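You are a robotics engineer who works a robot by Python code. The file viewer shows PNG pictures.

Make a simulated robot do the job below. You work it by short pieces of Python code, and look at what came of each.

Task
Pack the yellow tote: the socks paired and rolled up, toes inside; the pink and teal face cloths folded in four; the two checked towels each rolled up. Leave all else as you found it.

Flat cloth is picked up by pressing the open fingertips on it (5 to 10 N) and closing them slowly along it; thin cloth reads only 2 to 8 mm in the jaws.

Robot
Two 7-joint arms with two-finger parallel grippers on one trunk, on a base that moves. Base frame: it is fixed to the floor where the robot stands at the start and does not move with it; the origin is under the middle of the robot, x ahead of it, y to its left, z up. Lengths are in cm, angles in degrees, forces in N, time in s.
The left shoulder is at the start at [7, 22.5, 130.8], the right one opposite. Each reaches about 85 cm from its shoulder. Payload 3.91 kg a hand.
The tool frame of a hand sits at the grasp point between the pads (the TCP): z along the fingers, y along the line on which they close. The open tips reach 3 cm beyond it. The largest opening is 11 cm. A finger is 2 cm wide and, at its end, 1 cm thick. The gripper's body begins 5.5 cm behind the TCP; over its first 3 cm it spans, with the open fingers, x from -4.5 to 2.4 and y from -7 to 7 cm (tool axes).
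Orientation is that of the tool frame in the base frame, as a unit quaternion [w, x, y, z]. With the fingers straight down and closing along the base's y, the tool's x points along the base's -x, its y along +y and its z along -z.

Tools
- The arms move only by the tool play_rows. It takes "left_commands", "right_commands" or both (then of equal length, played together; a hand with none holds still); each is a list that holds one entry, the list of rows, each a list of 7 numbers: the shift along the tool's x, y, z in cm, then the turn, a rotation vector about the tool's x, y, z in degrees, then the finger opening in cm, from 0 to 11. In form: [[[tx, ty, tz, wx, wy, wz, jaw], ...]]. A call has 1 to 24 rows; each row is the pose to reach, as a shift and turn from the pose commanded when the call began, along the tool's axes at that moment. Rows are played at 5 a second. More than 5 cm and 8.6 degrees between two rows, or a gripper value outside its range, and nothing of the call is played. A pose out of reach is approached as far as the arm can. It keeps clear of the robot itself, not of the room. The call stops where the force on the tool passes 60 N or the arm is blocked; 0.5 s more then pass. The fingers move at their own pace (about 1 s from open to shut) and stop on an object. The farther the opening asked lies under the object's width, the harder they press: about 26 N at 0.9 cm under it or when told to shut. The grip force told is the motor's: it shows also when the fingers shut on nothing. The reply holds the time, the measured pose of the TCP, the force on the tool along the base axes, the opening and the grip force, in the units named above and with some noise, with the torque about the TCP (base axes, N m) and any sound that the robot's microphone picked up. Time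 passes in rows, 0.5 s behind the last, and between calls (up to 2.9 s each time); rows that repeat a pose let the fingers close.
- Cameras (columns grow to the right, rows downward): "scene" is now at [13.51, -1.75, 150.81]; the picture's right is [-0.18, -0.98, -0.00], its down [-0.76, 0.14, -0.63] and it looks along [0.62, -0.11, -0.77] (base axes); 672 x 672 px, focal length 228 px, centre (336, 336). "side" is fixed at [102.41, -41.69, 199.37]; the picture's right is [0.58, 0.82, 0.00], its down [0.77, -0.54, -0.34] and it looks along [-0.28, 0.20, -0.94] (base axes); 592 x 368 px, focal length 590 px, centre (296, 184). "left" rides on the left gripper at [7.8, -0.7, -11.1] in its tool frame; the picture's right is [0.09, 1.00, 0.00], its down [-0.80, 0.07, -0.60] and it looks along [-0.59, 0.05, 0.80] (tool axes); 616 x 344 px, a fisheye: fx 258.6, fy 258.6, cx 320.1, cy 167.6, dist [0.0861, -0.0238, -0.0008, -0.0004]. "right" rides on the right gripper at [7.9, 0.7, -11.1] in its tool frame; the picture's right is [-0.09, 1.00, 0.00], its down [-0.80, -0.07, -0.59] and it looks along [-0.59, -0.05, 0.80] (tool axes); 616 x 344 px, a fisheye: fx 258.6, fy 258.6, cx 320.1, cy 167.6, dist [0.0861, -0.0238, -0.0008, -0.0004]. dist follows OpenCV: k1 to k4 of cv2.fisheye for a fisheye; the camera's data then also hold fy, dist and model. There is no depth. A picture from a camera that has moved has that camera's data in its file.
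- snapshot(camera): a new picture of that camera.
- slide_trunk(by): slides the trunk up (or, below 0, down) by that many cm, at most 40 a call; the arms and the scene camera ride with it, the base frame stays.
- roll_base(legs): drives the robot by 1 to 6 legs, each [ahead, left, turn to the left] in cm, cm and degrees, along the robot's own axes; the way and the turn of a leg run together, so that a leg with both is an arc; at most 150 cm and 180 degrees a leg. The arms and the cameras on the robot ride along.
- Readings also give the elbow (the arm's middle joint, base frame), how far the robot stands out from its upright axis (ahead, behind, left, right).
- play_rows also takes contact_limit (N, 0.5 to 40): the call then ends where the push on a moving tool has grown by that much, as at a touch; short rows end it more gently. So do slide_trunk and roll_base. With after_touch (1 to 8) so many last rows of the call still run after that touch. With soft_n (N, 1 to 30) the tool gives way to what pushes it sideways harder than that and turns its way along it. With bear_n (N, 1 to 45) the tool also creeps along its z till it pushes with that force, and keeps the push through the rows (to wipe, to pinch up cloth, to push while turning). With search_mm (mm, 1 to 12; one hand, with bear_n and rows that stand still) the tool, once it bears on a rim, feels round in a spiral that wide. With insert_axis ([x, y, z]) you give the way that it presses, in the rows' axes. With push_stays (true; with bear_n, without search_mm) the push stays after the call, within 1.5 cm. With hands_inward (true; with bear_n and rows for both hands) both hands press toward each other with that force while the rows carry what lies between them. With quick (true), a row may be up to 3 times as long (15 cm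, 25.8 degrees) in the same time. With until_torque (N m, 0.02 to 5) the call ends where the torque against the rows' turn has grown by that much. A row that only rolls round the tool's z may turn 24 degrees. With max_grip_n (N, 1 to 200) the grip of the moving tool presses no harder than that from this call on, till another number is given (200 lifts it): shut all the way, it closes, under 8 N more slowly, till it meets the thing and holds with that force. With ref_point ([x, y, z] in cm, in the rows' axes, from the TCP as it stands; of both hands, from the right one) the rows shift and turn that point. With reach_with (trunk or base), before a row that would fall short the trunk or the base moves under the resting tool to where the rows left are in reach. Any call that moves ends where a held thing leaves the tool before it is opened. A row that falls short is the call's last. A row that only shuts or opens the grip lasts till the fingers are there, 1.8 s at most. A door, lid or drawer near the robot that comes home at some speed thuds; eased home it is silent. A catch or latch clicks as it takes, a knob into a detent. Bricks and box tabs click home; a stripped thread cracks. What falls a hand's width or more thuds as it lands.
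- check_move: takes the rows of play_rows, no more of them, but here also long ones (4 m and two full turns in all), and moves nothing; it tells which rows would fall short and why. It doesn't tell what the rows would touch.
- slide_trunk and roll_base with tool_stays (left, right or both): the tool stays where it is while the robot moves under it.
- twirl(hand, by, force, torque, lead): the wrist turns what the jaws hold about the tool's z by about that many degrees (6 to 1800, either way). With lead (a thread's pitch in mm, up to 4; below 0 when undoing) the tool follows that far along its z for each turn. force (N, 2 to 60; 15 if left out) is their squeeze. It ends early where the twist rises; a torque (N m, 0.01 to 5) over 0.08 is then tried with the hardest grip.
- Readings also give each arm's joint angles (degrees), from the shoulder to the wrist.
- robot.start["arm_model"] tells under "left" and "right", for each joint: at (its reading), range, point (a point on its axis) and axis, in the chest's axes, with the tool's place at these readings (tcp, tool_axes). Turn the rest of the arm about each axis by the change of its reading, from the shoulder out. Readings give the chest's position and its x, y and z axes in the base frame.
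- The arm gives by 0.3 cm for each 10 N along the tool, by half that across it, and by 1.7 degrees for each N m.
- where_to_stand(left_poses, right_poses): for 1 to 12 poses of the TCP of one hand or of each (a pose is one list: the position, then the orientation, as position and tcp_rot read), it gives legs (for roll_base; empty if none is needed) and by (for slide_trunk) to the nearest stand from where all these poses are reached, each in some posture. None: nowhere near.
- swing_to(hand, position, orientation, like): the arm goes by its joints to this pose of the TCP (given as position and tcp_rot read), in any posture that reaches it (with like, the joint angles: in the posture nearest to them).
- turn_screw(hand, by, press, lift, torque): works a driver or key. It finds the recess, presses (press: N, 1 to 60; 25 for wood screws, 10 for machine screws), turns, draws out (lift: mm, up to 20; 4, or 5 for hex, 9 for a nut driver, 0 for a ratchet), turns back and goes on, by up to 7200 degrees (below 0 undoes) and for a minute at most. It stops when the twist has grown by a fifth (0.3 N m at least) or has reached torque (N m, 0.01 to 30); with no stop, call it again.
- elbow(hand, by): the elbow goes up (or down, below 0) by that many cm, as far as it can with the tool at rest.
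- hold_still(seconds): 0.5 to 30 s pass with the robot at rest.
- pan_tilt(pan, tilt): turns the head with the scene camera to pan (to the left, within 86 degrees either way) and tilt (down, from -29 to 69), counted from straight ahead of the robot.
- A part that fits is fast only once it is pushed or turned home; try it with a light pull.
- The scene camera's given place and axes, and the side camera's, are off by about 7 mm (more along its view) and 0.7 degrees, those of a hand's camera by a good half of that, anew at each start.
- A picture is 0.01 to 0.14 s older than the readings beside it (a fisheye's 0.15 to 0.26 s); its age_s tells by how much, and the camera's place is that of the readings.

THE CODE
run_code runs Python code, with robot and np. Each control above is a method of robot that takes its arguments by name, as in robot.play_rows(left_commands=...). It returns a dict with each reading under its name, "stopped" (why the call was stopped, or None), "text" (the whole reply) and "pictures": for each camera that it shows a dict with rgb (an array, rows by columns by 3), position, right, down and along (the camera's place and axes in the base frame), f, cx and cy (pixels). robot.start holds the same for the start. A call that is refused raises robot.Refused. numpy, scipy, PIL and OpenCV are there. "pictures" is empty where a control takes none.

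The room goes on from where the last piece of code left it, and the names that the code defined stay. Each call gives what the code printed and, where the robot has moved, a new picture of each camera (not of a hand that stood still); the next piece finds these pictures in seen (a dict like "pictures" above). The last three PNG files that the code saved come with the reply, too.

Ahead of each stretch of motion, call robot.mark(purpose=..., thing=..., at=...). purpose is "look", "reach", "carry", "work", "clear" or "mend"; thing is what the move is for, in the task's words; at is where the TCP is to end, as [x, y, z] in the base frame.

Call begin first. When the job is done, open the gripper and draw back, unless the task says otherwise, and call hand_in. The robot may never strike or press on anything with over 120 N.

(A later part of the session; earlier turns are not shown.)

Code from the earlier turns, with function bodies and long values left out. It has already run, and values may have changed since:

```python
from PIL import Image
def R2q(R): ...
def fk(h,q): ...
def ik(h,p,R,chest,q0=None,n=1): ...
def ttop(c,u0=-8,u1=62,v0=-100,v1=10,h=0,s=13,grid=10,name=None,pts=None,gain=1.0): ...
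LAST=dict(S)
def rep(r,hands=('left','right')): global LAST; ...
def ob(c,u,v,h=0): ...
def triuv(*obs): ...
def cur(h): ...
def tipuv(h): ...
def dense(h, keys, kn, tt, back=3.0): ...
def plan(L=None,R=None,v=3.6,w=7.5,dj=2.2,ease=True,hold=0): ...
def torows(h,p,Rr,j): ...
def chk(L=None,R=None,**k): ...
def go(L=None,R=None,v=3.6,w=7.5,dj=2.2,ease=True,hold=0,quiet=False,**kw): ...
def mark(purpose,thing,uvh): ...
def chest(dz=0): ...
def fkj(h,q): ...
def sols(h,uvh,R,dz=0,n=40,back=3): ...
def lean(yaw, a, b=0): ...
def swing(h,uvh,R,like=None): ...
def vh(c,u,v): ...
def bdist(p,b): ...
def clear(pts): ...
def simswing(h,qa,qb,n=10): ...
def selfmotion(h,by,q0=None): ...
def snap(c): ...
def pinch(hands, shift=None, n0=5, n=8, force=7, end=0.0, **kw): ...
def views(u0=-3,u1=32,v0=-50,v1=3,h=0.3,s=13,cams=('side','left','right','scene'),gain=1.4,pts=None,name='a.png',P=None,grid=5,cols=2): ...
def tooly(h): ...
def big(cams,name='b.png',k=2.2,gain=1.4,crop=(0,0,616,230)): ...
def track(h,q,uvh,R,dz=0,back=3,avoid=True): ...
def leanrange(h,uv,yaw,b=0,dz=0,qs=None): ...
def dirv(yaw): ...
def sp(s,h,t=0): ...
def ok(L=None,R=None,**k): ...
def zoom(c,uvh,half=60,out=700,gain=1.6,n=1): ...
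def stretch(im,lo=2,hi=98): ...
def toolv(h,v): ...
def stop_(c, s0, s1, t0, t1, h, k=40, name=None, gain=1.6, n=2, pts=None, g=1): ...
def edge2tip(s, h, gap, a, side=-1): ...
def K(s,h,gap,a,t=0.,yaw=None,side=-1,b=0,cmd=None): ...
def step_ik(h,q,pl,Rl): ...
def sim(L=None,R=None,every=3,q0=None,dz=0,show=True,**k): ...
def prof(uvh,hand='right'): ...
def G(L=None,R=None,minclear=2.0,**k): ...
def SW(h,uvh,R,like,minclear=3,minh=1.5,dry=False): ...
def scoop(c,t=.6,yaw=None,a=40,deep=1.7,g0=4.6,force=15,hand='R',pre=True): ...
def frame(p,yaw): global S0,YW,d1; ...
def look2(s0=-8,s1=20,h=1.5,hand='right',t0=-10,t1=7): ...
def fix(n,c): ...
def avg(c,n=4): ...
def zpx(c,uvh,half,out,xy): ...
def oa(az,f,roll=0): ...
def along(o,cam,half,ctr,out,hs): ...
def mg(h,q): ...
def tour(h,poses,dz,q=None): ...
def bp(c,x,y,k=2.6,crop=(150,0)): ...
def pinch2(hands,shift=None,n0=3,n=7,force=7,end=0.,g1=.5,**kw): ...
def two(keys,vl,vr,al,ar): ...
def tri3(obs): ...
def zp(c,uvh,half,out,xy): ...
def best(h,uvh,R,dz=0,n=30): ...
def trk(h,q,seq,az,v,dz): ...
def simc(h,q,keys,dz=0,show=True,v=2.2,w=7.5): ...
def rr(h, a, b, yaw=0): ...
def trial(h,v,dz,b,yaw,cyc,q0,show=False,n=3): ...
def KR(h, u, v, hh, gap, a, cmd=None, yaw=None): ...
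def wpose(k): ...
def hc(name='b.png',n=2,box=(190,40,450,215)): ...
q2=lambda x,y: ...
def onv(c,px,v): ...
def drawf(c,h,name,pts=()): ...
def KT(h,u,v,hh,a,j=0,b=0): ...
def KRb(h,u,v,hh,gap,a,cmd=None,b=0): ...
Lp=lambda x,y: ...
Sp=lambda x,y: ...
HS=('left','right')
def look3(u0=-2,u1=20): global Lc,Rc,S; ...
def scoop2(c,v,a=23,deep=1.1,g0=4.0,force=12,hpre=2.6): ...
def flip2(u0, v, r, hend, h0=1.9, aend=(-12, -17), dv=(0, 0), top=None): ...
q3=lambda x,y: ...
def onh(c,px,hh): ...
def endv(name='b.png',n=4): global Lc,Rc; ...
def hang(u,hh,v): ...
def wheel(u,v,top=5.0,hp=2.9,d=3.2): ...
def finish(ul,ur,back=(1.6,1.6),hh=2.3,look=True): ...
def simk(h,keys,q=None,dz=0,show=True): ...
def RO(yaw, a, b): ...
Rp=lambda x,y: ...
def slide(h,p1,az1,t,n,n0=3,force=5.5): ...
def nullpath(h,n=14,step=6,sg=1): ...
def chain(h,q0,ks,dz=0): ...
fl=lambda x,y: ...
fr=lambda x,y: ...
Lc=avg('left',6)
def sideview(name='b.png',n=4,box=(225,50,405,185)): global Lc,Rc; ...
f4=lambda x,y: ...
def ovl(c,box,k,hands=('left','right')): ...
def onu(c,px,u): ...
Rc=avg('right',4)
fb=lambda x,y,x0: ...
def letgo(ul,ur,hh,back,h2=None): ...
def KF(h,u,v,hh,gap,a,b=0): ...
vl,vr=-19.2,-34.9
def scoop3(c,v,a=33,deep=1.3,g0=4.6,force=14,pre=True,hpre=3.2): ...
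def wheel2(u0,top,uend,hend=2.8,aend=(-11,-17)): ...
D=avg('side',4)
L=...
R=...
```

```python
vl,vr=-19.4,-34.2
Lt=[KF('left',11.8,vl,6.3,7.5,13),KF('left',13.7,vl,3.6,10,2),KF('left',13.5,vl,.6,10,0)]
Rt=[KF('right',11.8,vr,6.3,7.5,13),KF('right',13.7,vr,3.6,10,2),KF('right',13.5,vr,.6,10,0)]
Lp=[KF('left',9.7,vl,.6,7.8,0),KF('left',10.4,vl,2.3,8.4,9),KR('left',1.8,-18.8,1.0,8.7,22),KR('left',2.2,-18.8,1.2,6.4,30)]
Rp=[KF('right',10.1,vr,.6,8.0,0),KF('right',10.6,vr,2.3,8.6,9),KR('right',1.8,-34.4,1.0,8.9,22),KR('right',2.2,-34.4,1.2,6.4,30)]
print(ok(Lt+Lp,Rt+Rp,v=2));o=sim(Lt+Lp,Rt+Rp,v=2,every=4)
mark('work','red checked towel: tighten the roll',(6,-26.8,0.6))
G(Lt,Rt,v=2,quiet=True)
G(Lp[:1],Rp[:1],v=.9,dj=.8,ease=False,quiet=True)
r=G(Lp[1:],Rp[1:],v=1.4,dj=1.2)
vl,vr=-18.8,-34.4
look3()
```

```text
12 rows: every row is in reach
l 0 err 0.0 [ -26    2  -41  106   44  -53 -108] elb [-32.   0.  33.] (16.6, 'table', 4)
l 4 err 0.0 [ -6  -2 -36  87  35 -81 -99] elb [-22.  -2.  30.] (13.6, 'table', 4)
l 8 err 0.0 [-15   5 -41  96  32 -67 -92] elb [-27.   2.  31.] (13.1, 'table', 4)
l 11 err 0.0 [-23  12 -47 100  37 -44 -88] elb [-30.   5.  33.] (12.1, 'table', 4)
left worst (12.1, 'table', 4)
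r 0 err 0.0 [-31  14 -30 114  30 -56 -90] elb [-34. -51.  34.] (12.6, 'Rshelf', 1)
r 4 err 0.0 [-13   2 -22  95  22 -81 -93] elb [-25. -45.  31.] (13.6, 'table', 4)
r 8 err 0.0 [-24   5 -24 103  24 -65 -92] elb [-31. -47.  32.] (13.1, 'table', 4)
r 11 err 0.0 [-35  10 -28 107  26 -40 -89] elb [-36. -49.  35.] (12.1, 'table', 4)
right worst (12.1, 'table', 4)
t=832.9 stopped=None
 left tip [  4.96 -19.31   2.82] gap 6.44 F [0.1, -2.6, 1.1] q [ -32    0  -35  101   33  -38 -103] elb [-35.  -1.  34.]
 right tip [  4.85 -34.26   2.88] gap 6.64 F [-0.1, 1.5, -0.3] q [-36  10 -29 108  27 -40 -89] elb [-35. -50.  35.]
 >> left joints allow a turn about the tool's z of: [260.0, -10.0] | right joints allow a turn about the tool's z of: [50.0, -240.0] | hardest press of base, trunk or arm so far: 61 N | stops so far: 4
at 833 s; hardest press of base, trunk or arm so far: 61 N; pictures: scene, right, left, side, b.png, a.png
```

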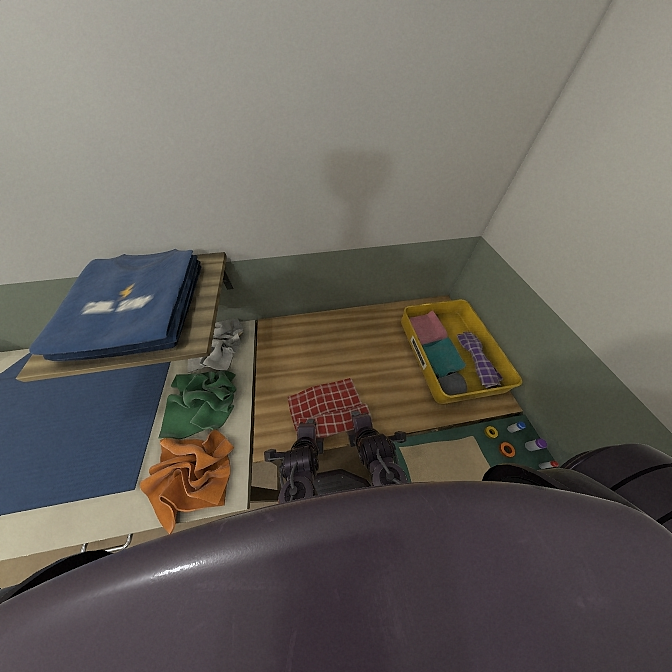

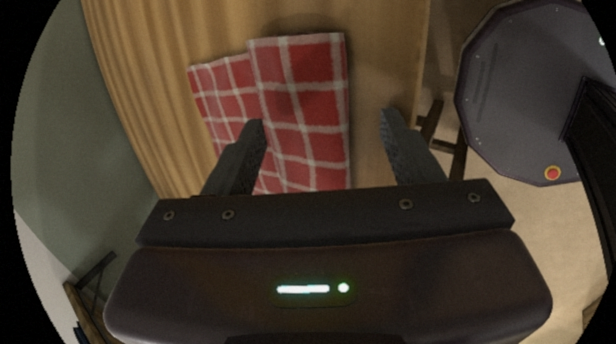

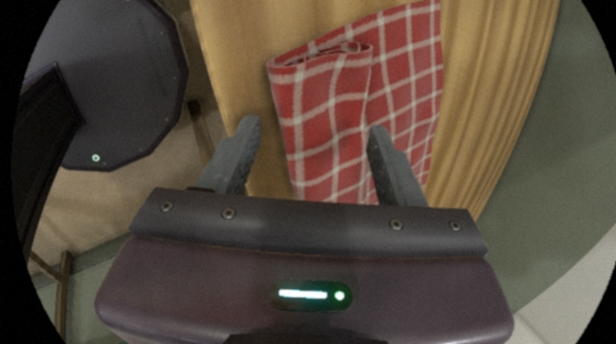

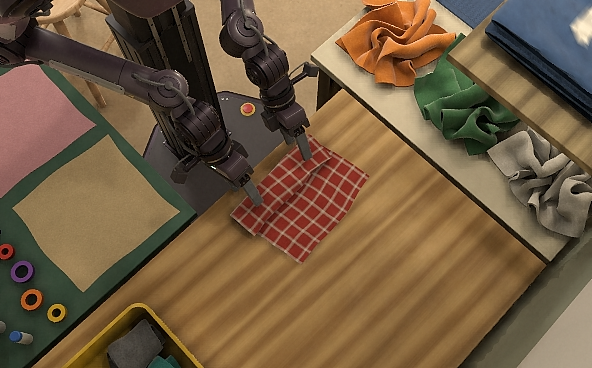

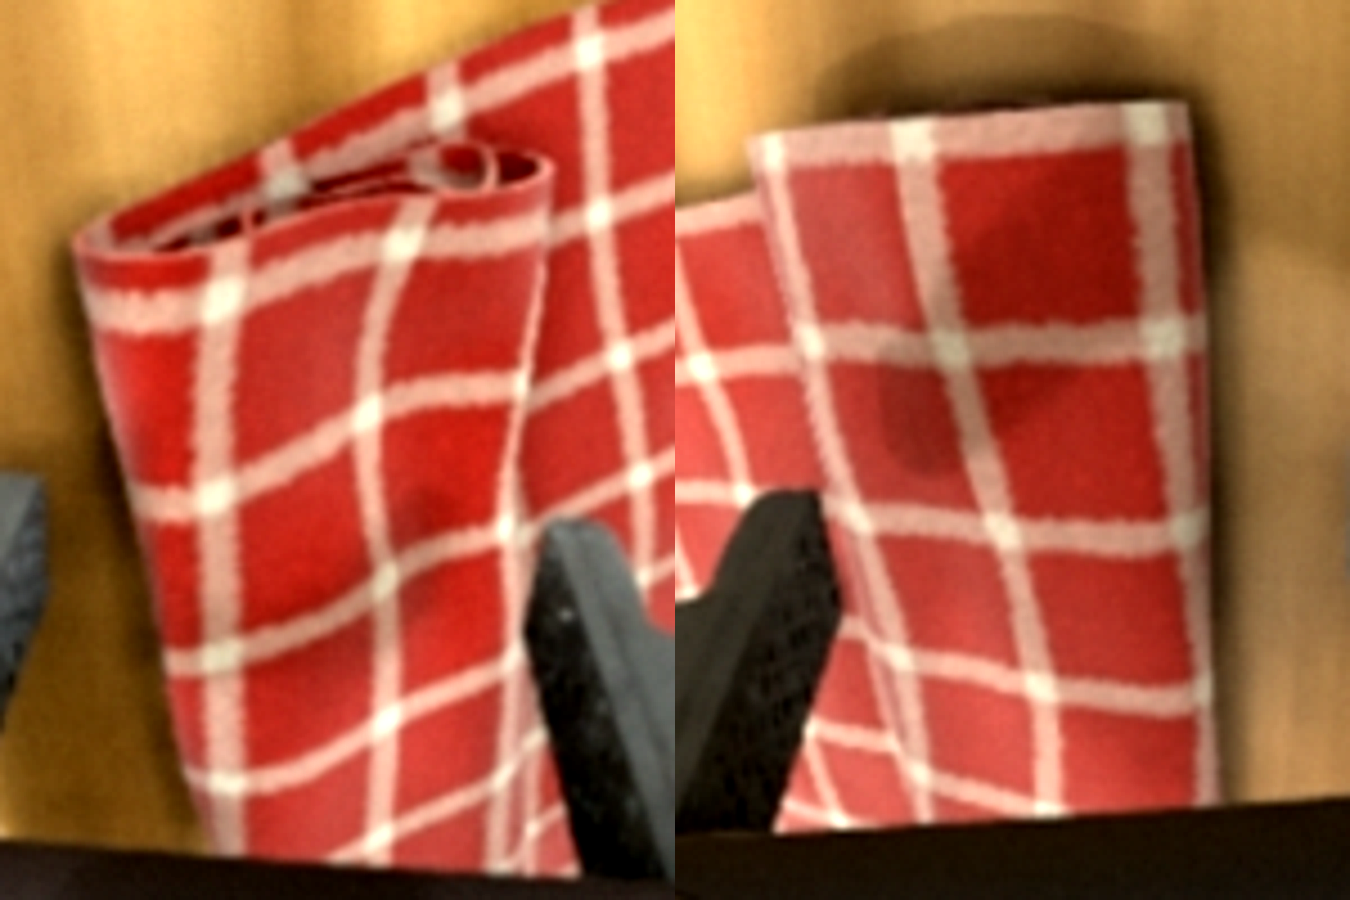

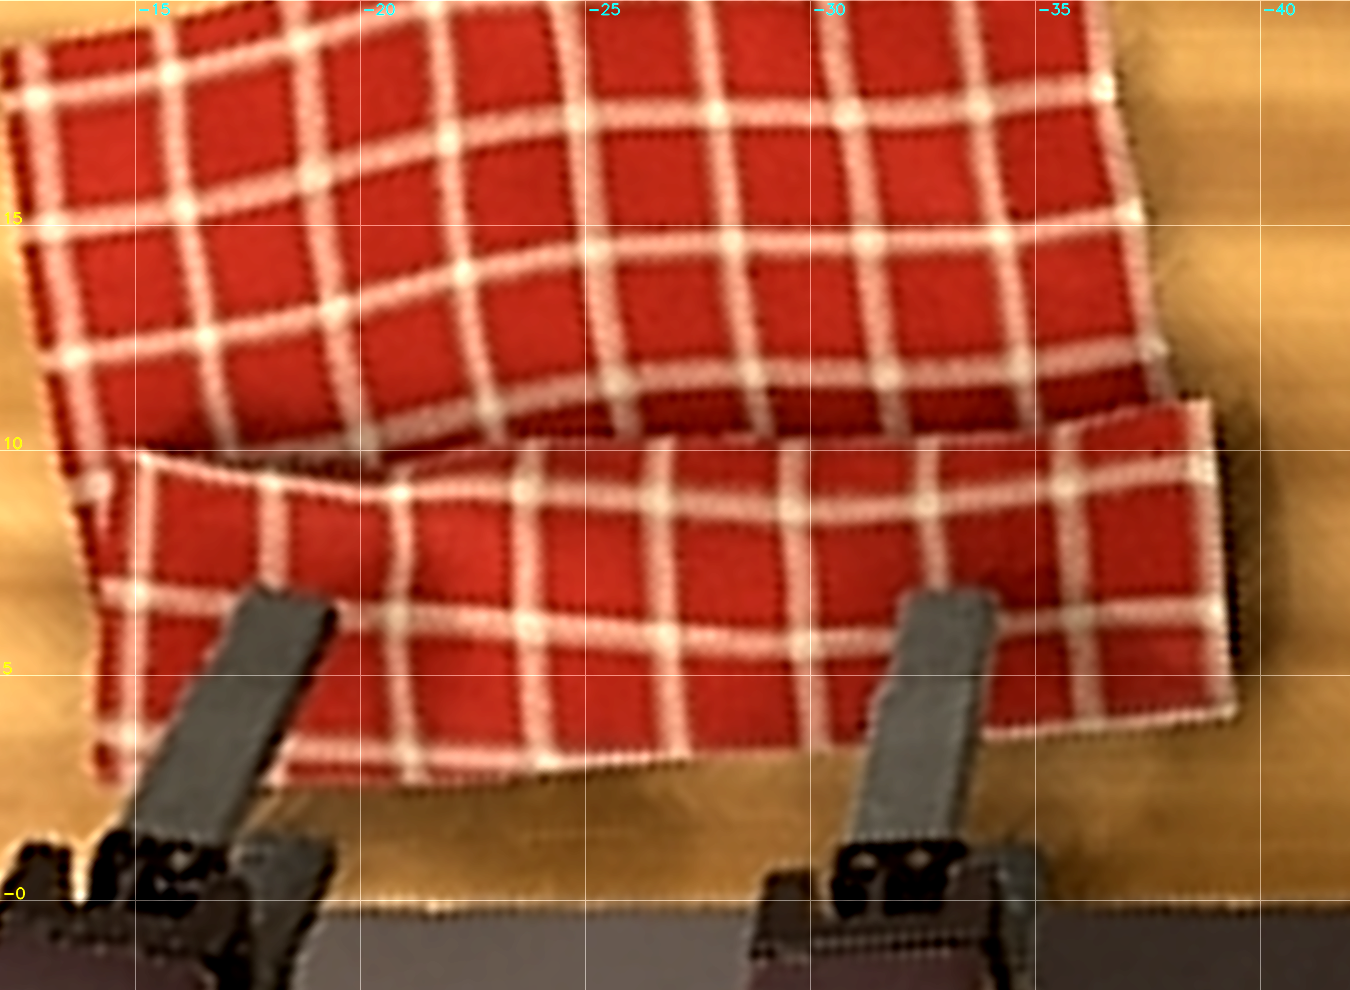

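```python
print(onh(Lc,fb(130,500,250),1.1),onh(Lc,fb(165,660,250),1.1),onh(Rc,fb(1205-675,335,230),1.1),onh(Rc,fb(1210-675,530,230),1.1))
r=scoop3((2.85,3.95),(vl,vr),g0=4.9,deep=1.4,pre=False)
sideview(box=(235,20,415,185))
```

```text
[  3.02 -18.45   1.1 ] [  3.11 -21.36   1.1 ] [  3.76 -37.2    1.1 ] [  3.64 -34.25   1.1 ]
t=837.0 stopped=None
 left tip [  4.84 -18.91   1.02] gap 0.41 F [0.6, -2.5, 2.2] q [-33   2 -34  98  28 -30 -98] elb [-35.  -0.  34.]
 right tip [  6.03 -34.4    0.94] gap 0.00 F [-0.7, 0.9, -0.9] q [-34  10 -28 102  25 -33 -86] elb [-35. -49.  35.]
 >> left joints allow a turn about the tool's z of: [250.0, -20.0] | right joints allow a turn about the tool's z of: [50.0, -210.0] | hardest press of base, trunk or arm so far: 61 N | stops so far: 4
grip 13.5 2.9
at 837 s; hardest press of base, trunk or arm so far: 61 N; pictures: scene, right, left, side, b.png
```

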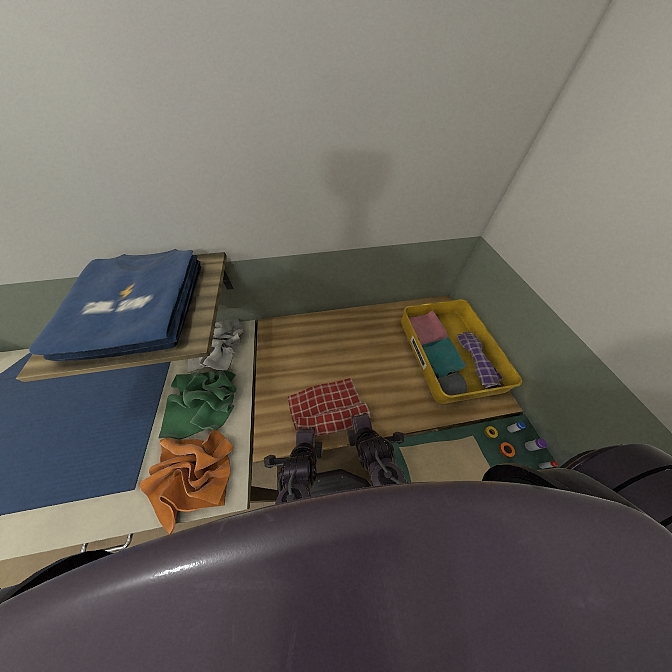

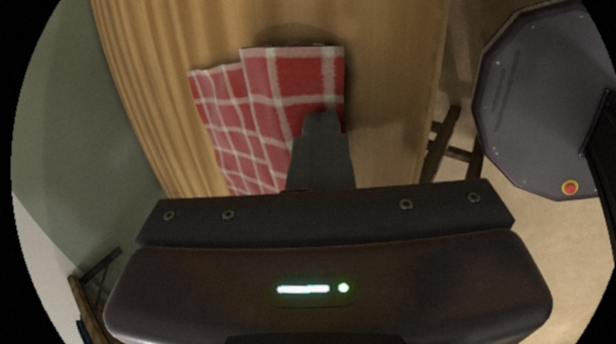

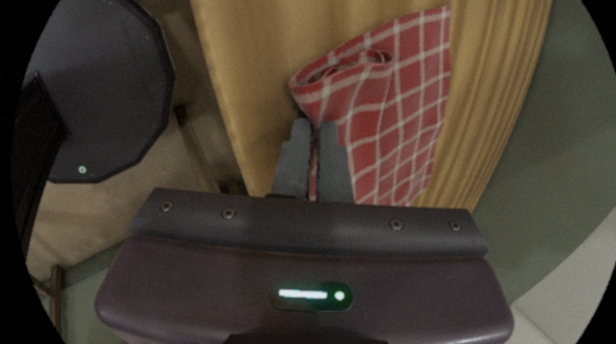

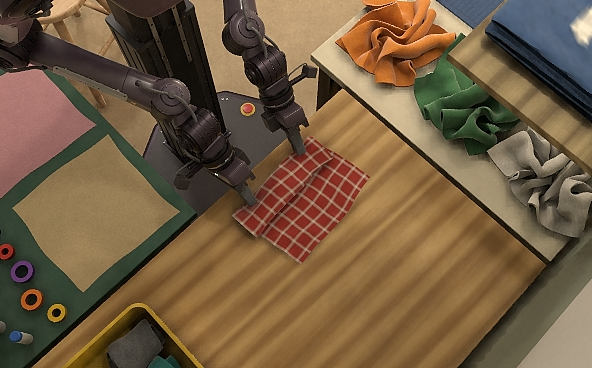

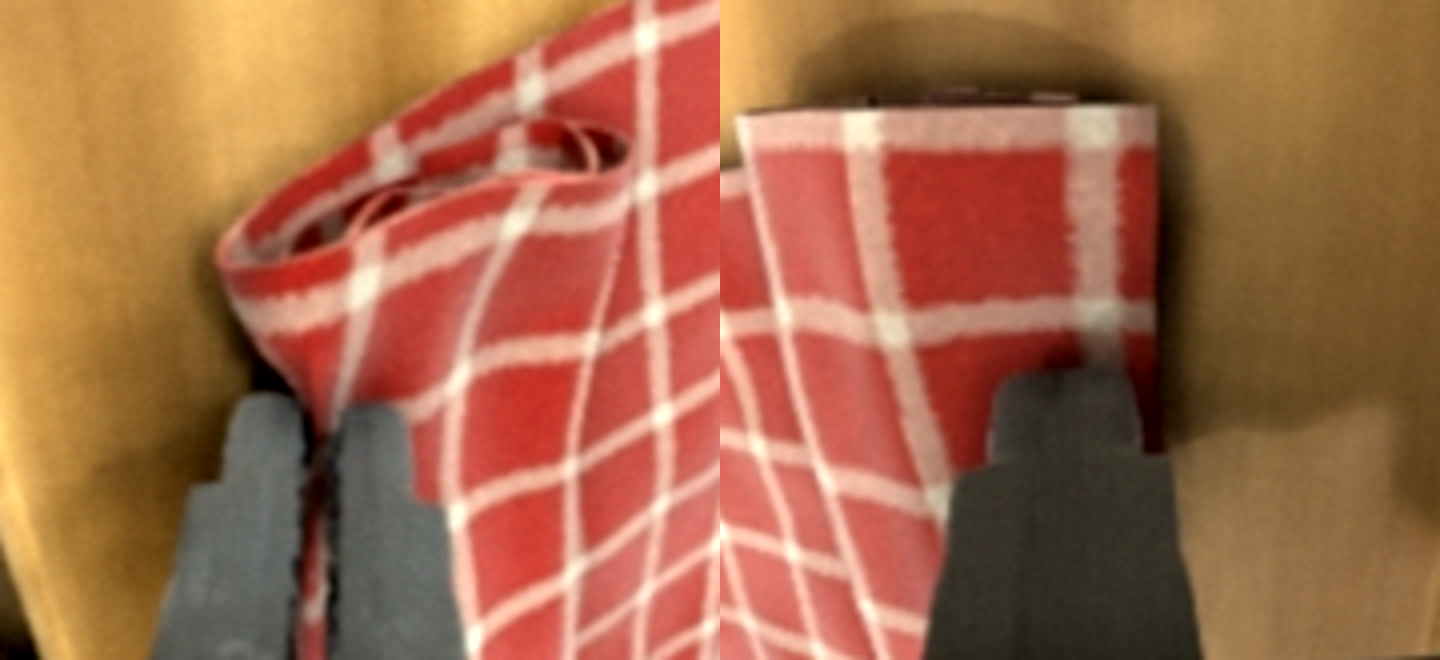

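```python
a=20;h0=np.sin(np.radians(a))+.08;c=3.85
A=[KR('right',4.6,vr,2.2,2.0,30),KR('right',2.2,vr,2.0,4.4,23),KR('right',c-1.0,vr,h0,4.6,a)]
mark('mend','red checked towel: rear bend of the roll, right end',(5.4,vr,1))
r=G(None,A,v=1.6,dj=1.6)
sideview(box=(235,20,415,185));print(onh(Rc,(345,100),1.0))
```

```text
t=839.2 stopped=None
 right tip [  5.03 -34.32   1.23] gap 4.41 F [-0.7, 0.4, 0.2] q [-30   8 -26 105  24 -53 -90] elb [-33. -48.  34.]
 >> right joints allow a turn about the tool's z of: [30.0, -240.0] | hardest press of base, trunk or arm so far: 61 N | stops so far: 4
[  3.44 -36.78   1.  ]
at 839 s; hardest press of base, trunk or arm so far: 61 N; pictures: scene, right, side, b.png
```

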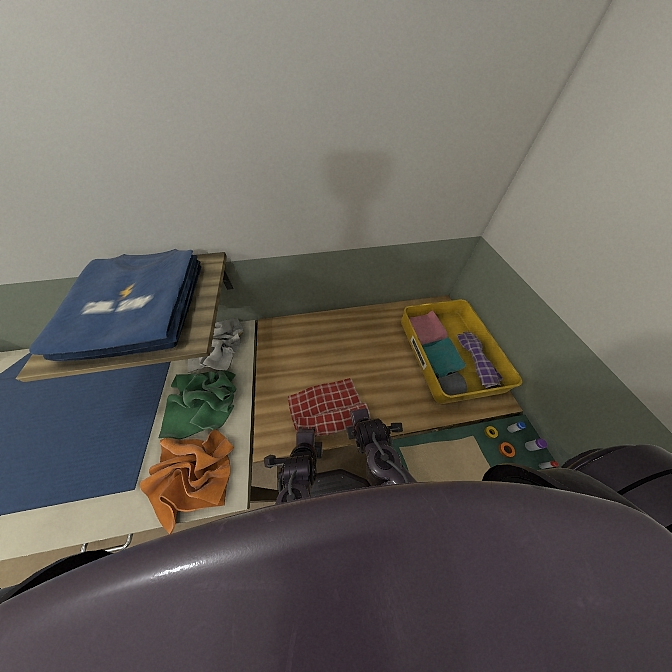

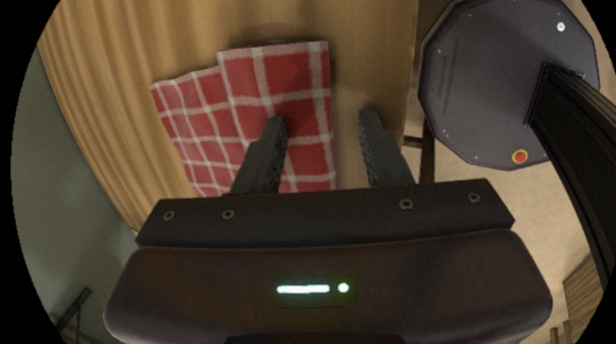

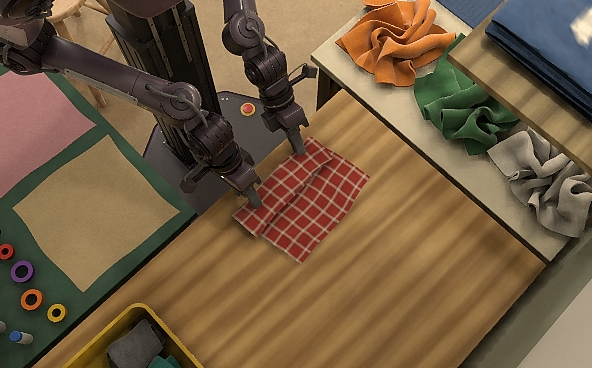

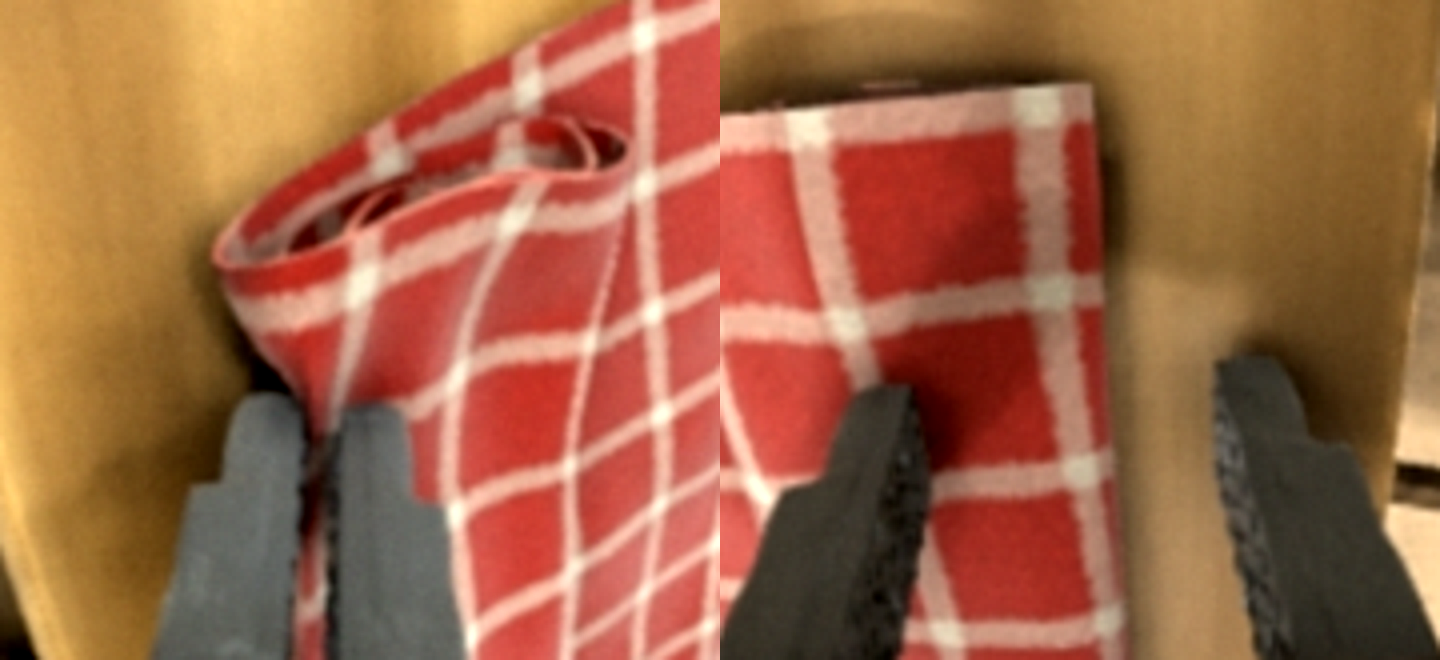

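```python
B=[KR('right',4.0,vr,.35,4.2,15),KR('right',5.3,vr,.38,2.3,17),KR('right',5.8,vr,.44,1.2,20),KR('right',5.85,vr,.46,1.0,21,cmd=0)]
r=go(None,B,v=.8,dj=.8,hold=2,max_grip_n=14,ease=False)
print(LAST['right_grip_force'])
sideview(box=(235,20,415,185))
```

```text
t=841.5 stopped=None
 right tip [  6.5  -34.37   0.8 ] gap 0.35 F [0.7, 0.6, 6.8] q [-28   7 -25 103  23 -52 -89] elb [-32. -48.  33.]
 >> right joints allow a turn about the tool's z of: [30.0, -240.0] | hardest press of base, trunk or arm so far: 61 N | stops so far: 4
25.3
at 842 s; hardest press of base, trunk or arm so far: 61 N; pictures: scene, right, side, b.png
```

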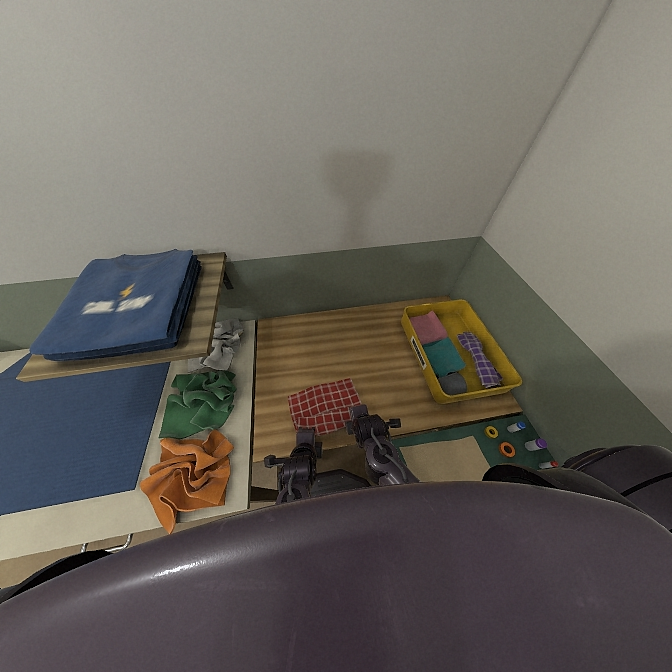

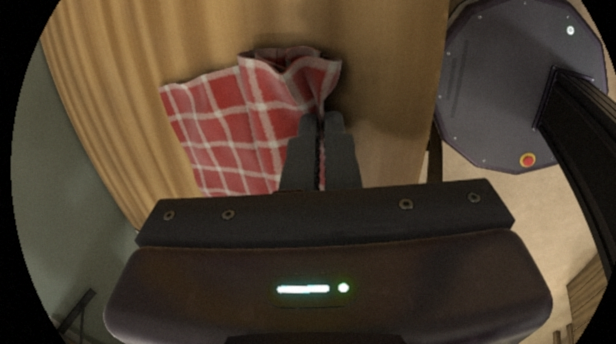

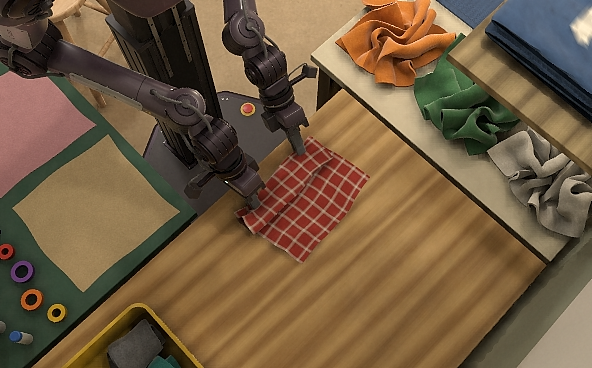

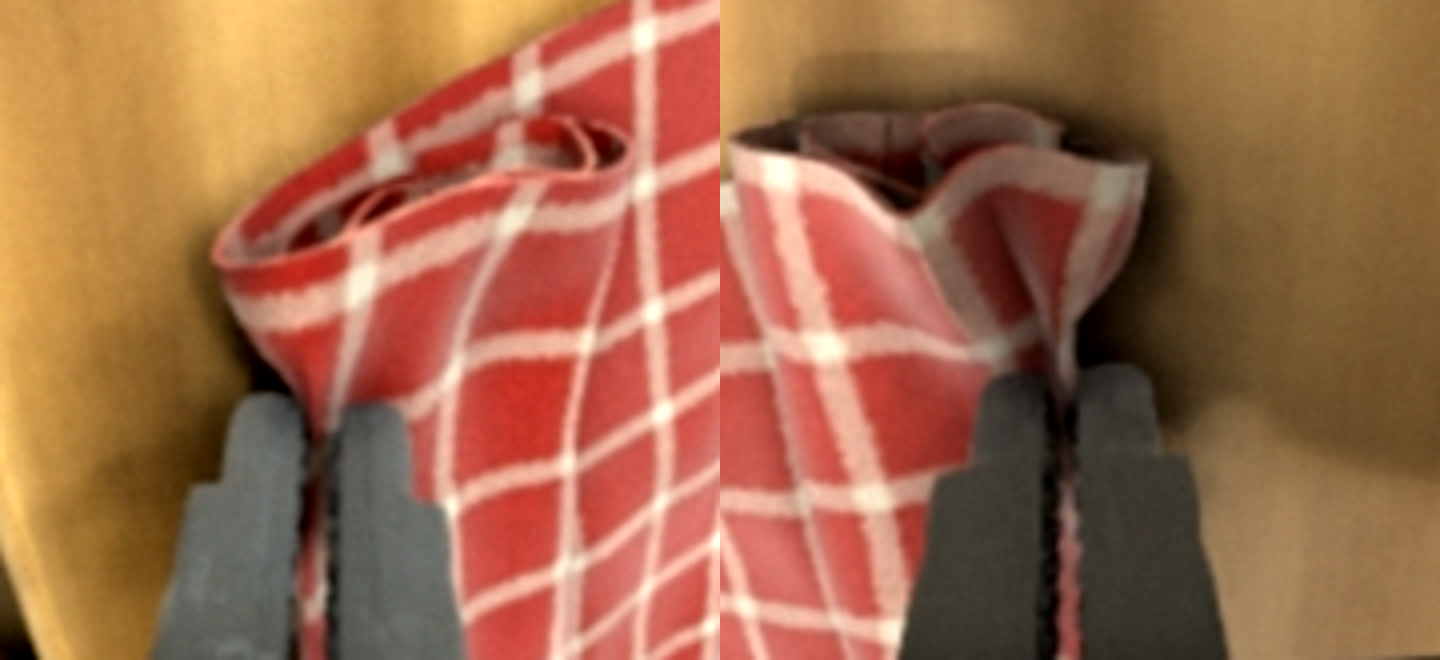

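```python
def wheel3(u0,top,uend,dv=0,hend=2.8,aend=(-11,-17),dry=False):
    t=[tipuv(h) for h in HS];K_=[]
    for i,h in enumerate(HS):
        l=h=='left';u=u0[i];T=top[i];e=uend[i]
        ks=[((t[i][0]+u-.7)/2,2.4,25,0,0),(u-.7,T-1,10,-1,0),(u-.2,T-.1,-6,-2.5,.1),(u+1,T,-13 if l else -19,-3.5,.3),(u+(e-u)*.5,T-.25,-13 if l else -19,-3.5,.6),(u+(e-u)*.82,T-1.2,-12 if l else -18,-3,.9),(e,hend,aend[i],-3,1)]
        K_.append([KT(h,uu,(vl,vr)[i]+dv*f,z,a,0,b if l else 0) for uu,z,a,b,f in ks])
    if dry: print(ok(K_[0],K_[1],v=1.25,w=7));return sim(K_[0],K_[1],v=1.25,w=7,every=3)
    mark('work','red checked towel: roll',((uend[0]+uend[1])/2,(vl+vr)/2+dv,hend))
    return G(K_[0],K_[1],v=1.25,w=7)
o=wheel3((3.3,3.9),(5.3,5.2),(9.9,10.4),dv=1.2,aend=(-10,-16),dry=True)
r=wheel3((3.3,3.9),(5.3,5.2),(9.9,10.4),dv=1.2,aend=(-10,-16))
vl+=1.2;vr+=1.2
sideview(box=(235,10,415,175))
D=avg('side',4);Image.fromarray(stretch(ttop(D,-4,26,-42,-9,0.5,28,5))).save('a.png')
```

```text
15 rows: every row is in reach
l 0 err 0.0 [ -32    1  -34   99   30  -34 -100] elb [-35.  -1.  34.] (10.4, 'table', 4)
l 3 err 0.0 [ -26   -1  -39  102   50  -59 -114] elb [-32.  -2.  33.] (14.7, 'table', 4)
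l 6 err 0.0 [   2    5  -57   89   77  -97 -121] elb [-18.   1.  30.] (16.6, 'table', 4)
l 9 err 0.0 [  10    3  -56   80   73 -107 -119] elb [-14.   0.  31.] (16.3, 'table', 4)
l 12 err 0.0 [  10   -3  -47   73   70 -101 -125] elb [-13.  -3.  31.] (15.3, 'table', 4)
l 14 err 0.0 [   6   -5  -40   74   55  -94 -115] elb [-15.  -3.  31.] (14.0, 'table', 4)
left worst (10.4, 'table', 4)
r 0 err 0.0 [-29   7 -25 104  23 -52 -89] elb [-33. -48.  33.] (11.6, 'table', 4)
r 3 err 0.0 [-31   9 -27 110  28 -62 -93] elb [-34. -49.  34.] (14.7, 'table', 4)
r 6 err 0.0 [-17   7 -27 104  30 -91 -94] elb [-27. -48.  31.] (16.1, 'Rshelf', 1)
r 9 err 0.0 [  -4    2  -24   90   27 -105  -95] elb [-20. -45.  30.] (15.7, 'table', 4)
r 12 err 0.0 [   1   -1  -22   83   26 -102  -96] elb [-17. -43.  31.] (14.7, 'table', 4)
r 14 err 0.4 [  2  -2 -21  79  26 -99 -97] elb [-17. -43.  31.] (13.6, 'table', 4)
right worst (11.6, 'table', 4)
t=845.3 stopped=None
 left tip [  9.84 -17.52   2.74] gap 0.38 F [1.1, -0.6, 1.4] q [   6   -5  -41   74   62  -93 -122] elb [-15.  -4.  31.]
 right tip [ 10.34 -33.22   2.63] gap 0.29 F [-1.8, 0.7, -0.5] q [  1  -2 -22  81  25 -98 -96] elb [-17. -43.  30.]
 >> left joints allow a turn about the tool's z of: [170.0, -20.0] | right joints allow a turn about the tool's z of: [50.0, -150.0] | hardest press of base, trunk or arm so far: 61 N | stops so far: 4
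at 845 s; hardest press of base, trunk or arm so far: 61 N; pictures: scene, right, left, side, b.png, a.png
```

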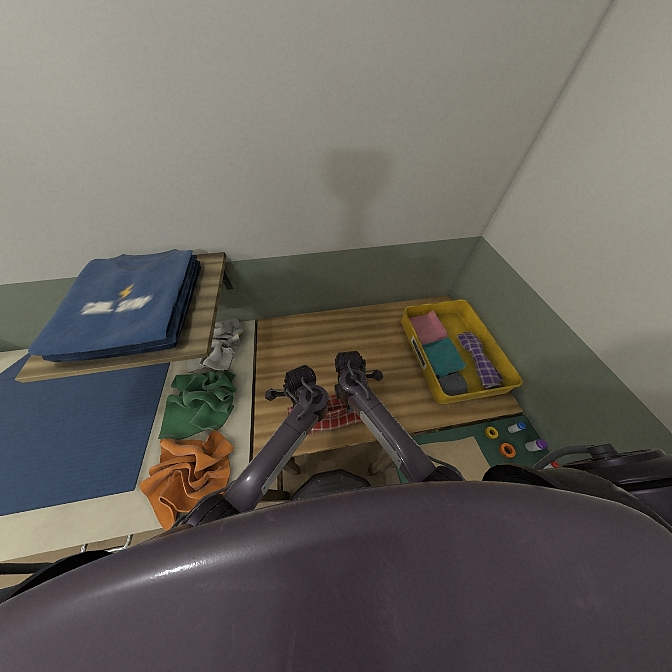

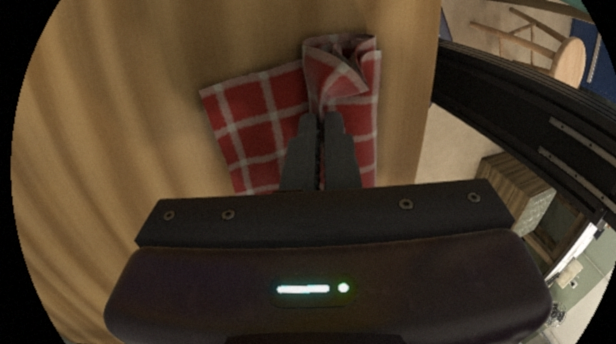

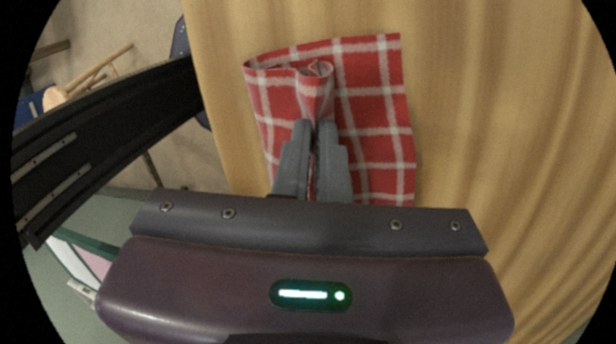

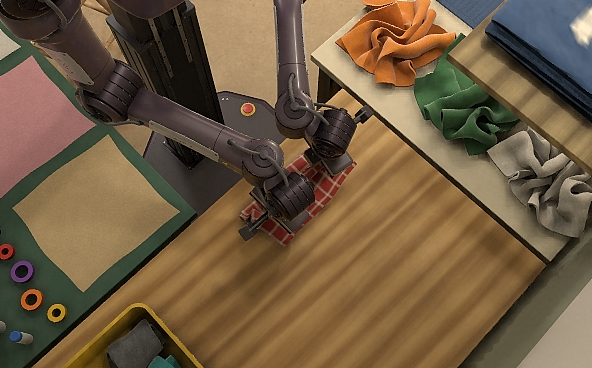

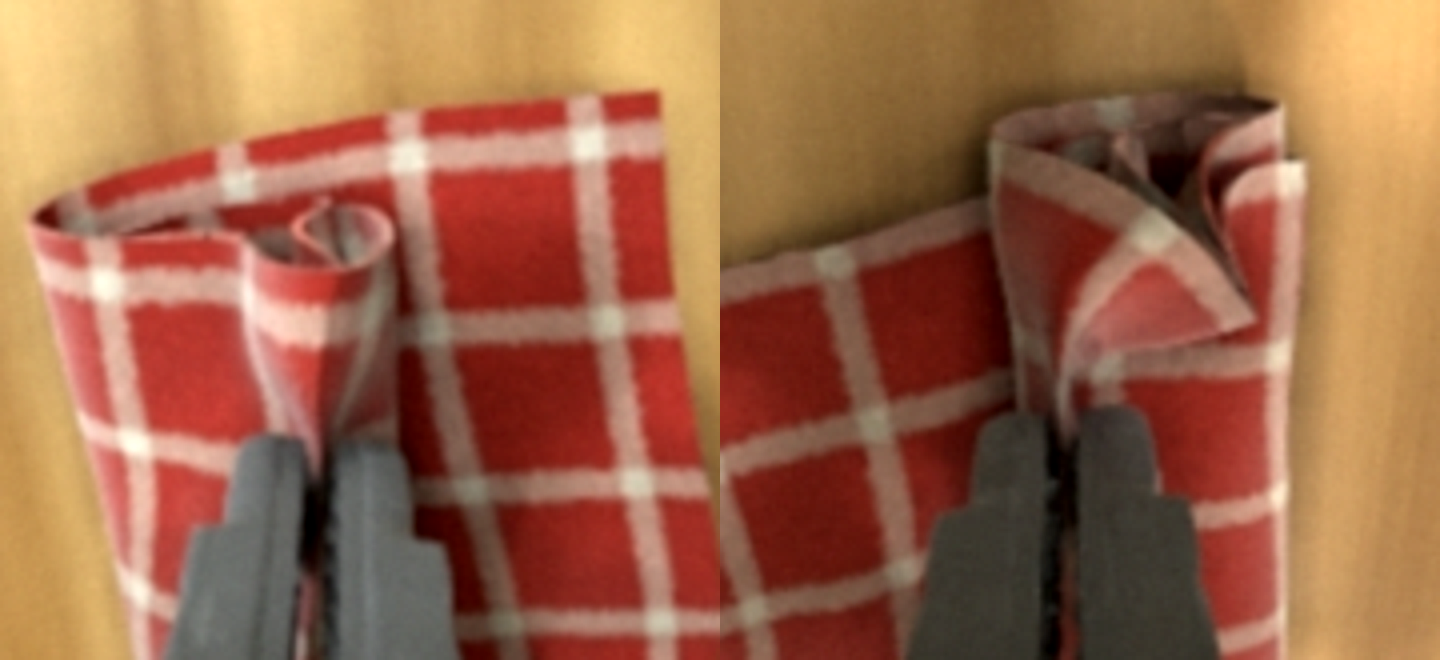

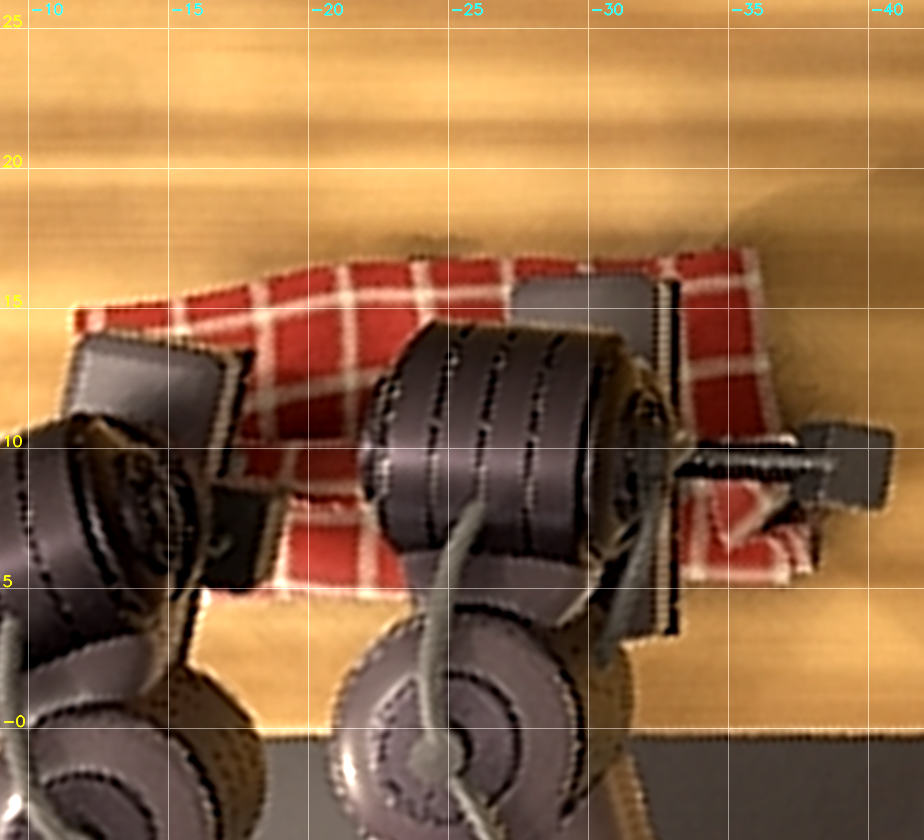

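```python
mark('clear','red checked towel: let go of the roll',(3,-25,5.6))
L=[KRb('left',10.2,vl,2.5,2.0,-7,None,-2.5),KRb('left',11.2,vl,2.3,2.7,-1,None,-1.5),KRb('left',10.4,vl,5.6,3.4,7,None,-1),KRb('left',2.8,vl,5.6,4.6,26)]
R=[KRb('right',10.7,vr,2.45,2.0,-12,None,0),KRb('right',11.8,vr,2.25,2.7,-4,None,0),KRb('right',11.0,vr,5.6,3.4,5,None,0),KRb('right',3.3,vr,5.6,4.6,26)]
print(ok(L,R,v=2.2))
print(sim(L,R,v=2.2,every=4))
```

```text
9 rows: every row is in reach
l 0 err 0.0 [   5   -5  -38   75   50  -91 -112] elb [-16.  -4.  31.] (13.8, 'table', 4)
l 4 err 0.0 [  -8    1  -39   96   45  -76 -107] elb [-23.  -0.  30.] (17.1, 'Lshelf', 3)
l 8 err 0.0 [ -28    8  -42  109   42  -51 -102] elb [-33.   3.  33.] (16.4, 'table', 4)
left worst (13.8, 'table', 4)
r 0 err 0.2 [  2  -2 -22  80  29 -96 -99] elb [-17. -43.  31.] (13.5, 'table', 4)
r 4 err 0.0 [-13   6 -27 102  23 -78 -88] elb [-24. -47.  31.] (16.7, 'Rshelf', 1)
r 8 err 0.0 [-28  19 -38 114  35 -54 -85] elb [-32. -53.  34.] (10.0, 'Rshelf', 1)
right worst (10.0, 'Rshelf', 1)
{'left': (array([ -27.83169966,    7.82200424,  -41.7496577 ,  109.41367823,
         41.58344364,  -51.10740395, -102.13772495]), (13.8, 'table', 4), np.float64(0.0)), 'right': (array([-28.2178019 ,  19.07799635, -38.16550075, 113.9089058 ,
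        34.6867147 , -54.13461973, -84.5358702 ]), (10.0, 'Rshelf', 1), np.float64(0.2))}
at 845 s; hardest press of base, trunk or arm so far: 61 N; pictures: scene, side
```

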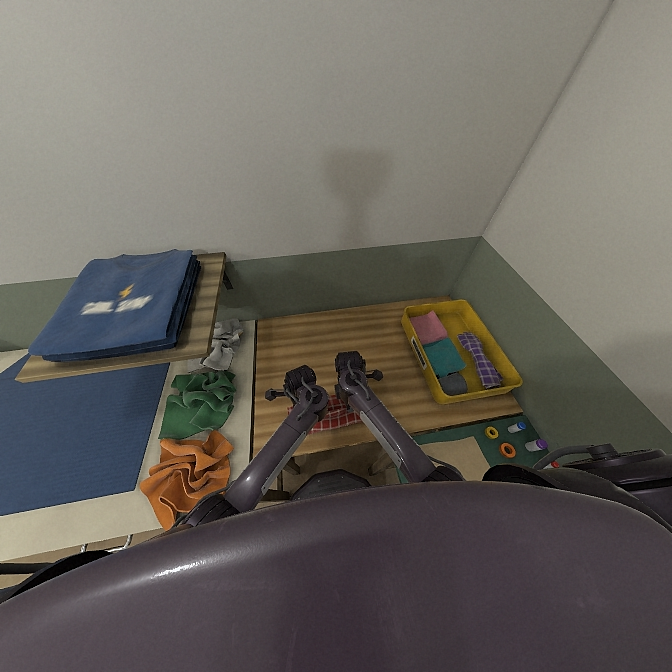

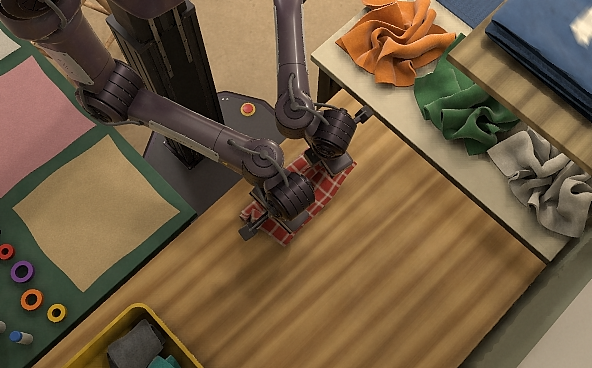

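```python
G(L[:2],R[:2],v=.9,dj=.8,quiet=True,ease=False)
G(L[2:],R[2:],v=2.2)
look3()
```

```text
t=849.4 stopped=None
 left tip [  4.85 -17.95   6.66] gap 4.58 F [0.7, -1.3, 1.1] q [ -30    6  -40  110   41  -50 -104] elb [-33.   2.  34.]
 right tip [  5.35 -33.08   6.64] gap 4.61 F [-0.4, -0.3, -0.2] q [-33  12 -33 114  35 -51 -93] elb [-34. -50.  35.]
 >> left joints allow a turn about the tool's z of: [270.0, -30.0] | right joints allow a turn about the tool's z of: [40.0, -260.0] | hardest press of base, trunk or arm so far: 61 N | stops so far: 4
at 849 s; hardest press of base, trunk or arm so far: 61 N; pictures: scene, right, left, side, b.png, a.png
```

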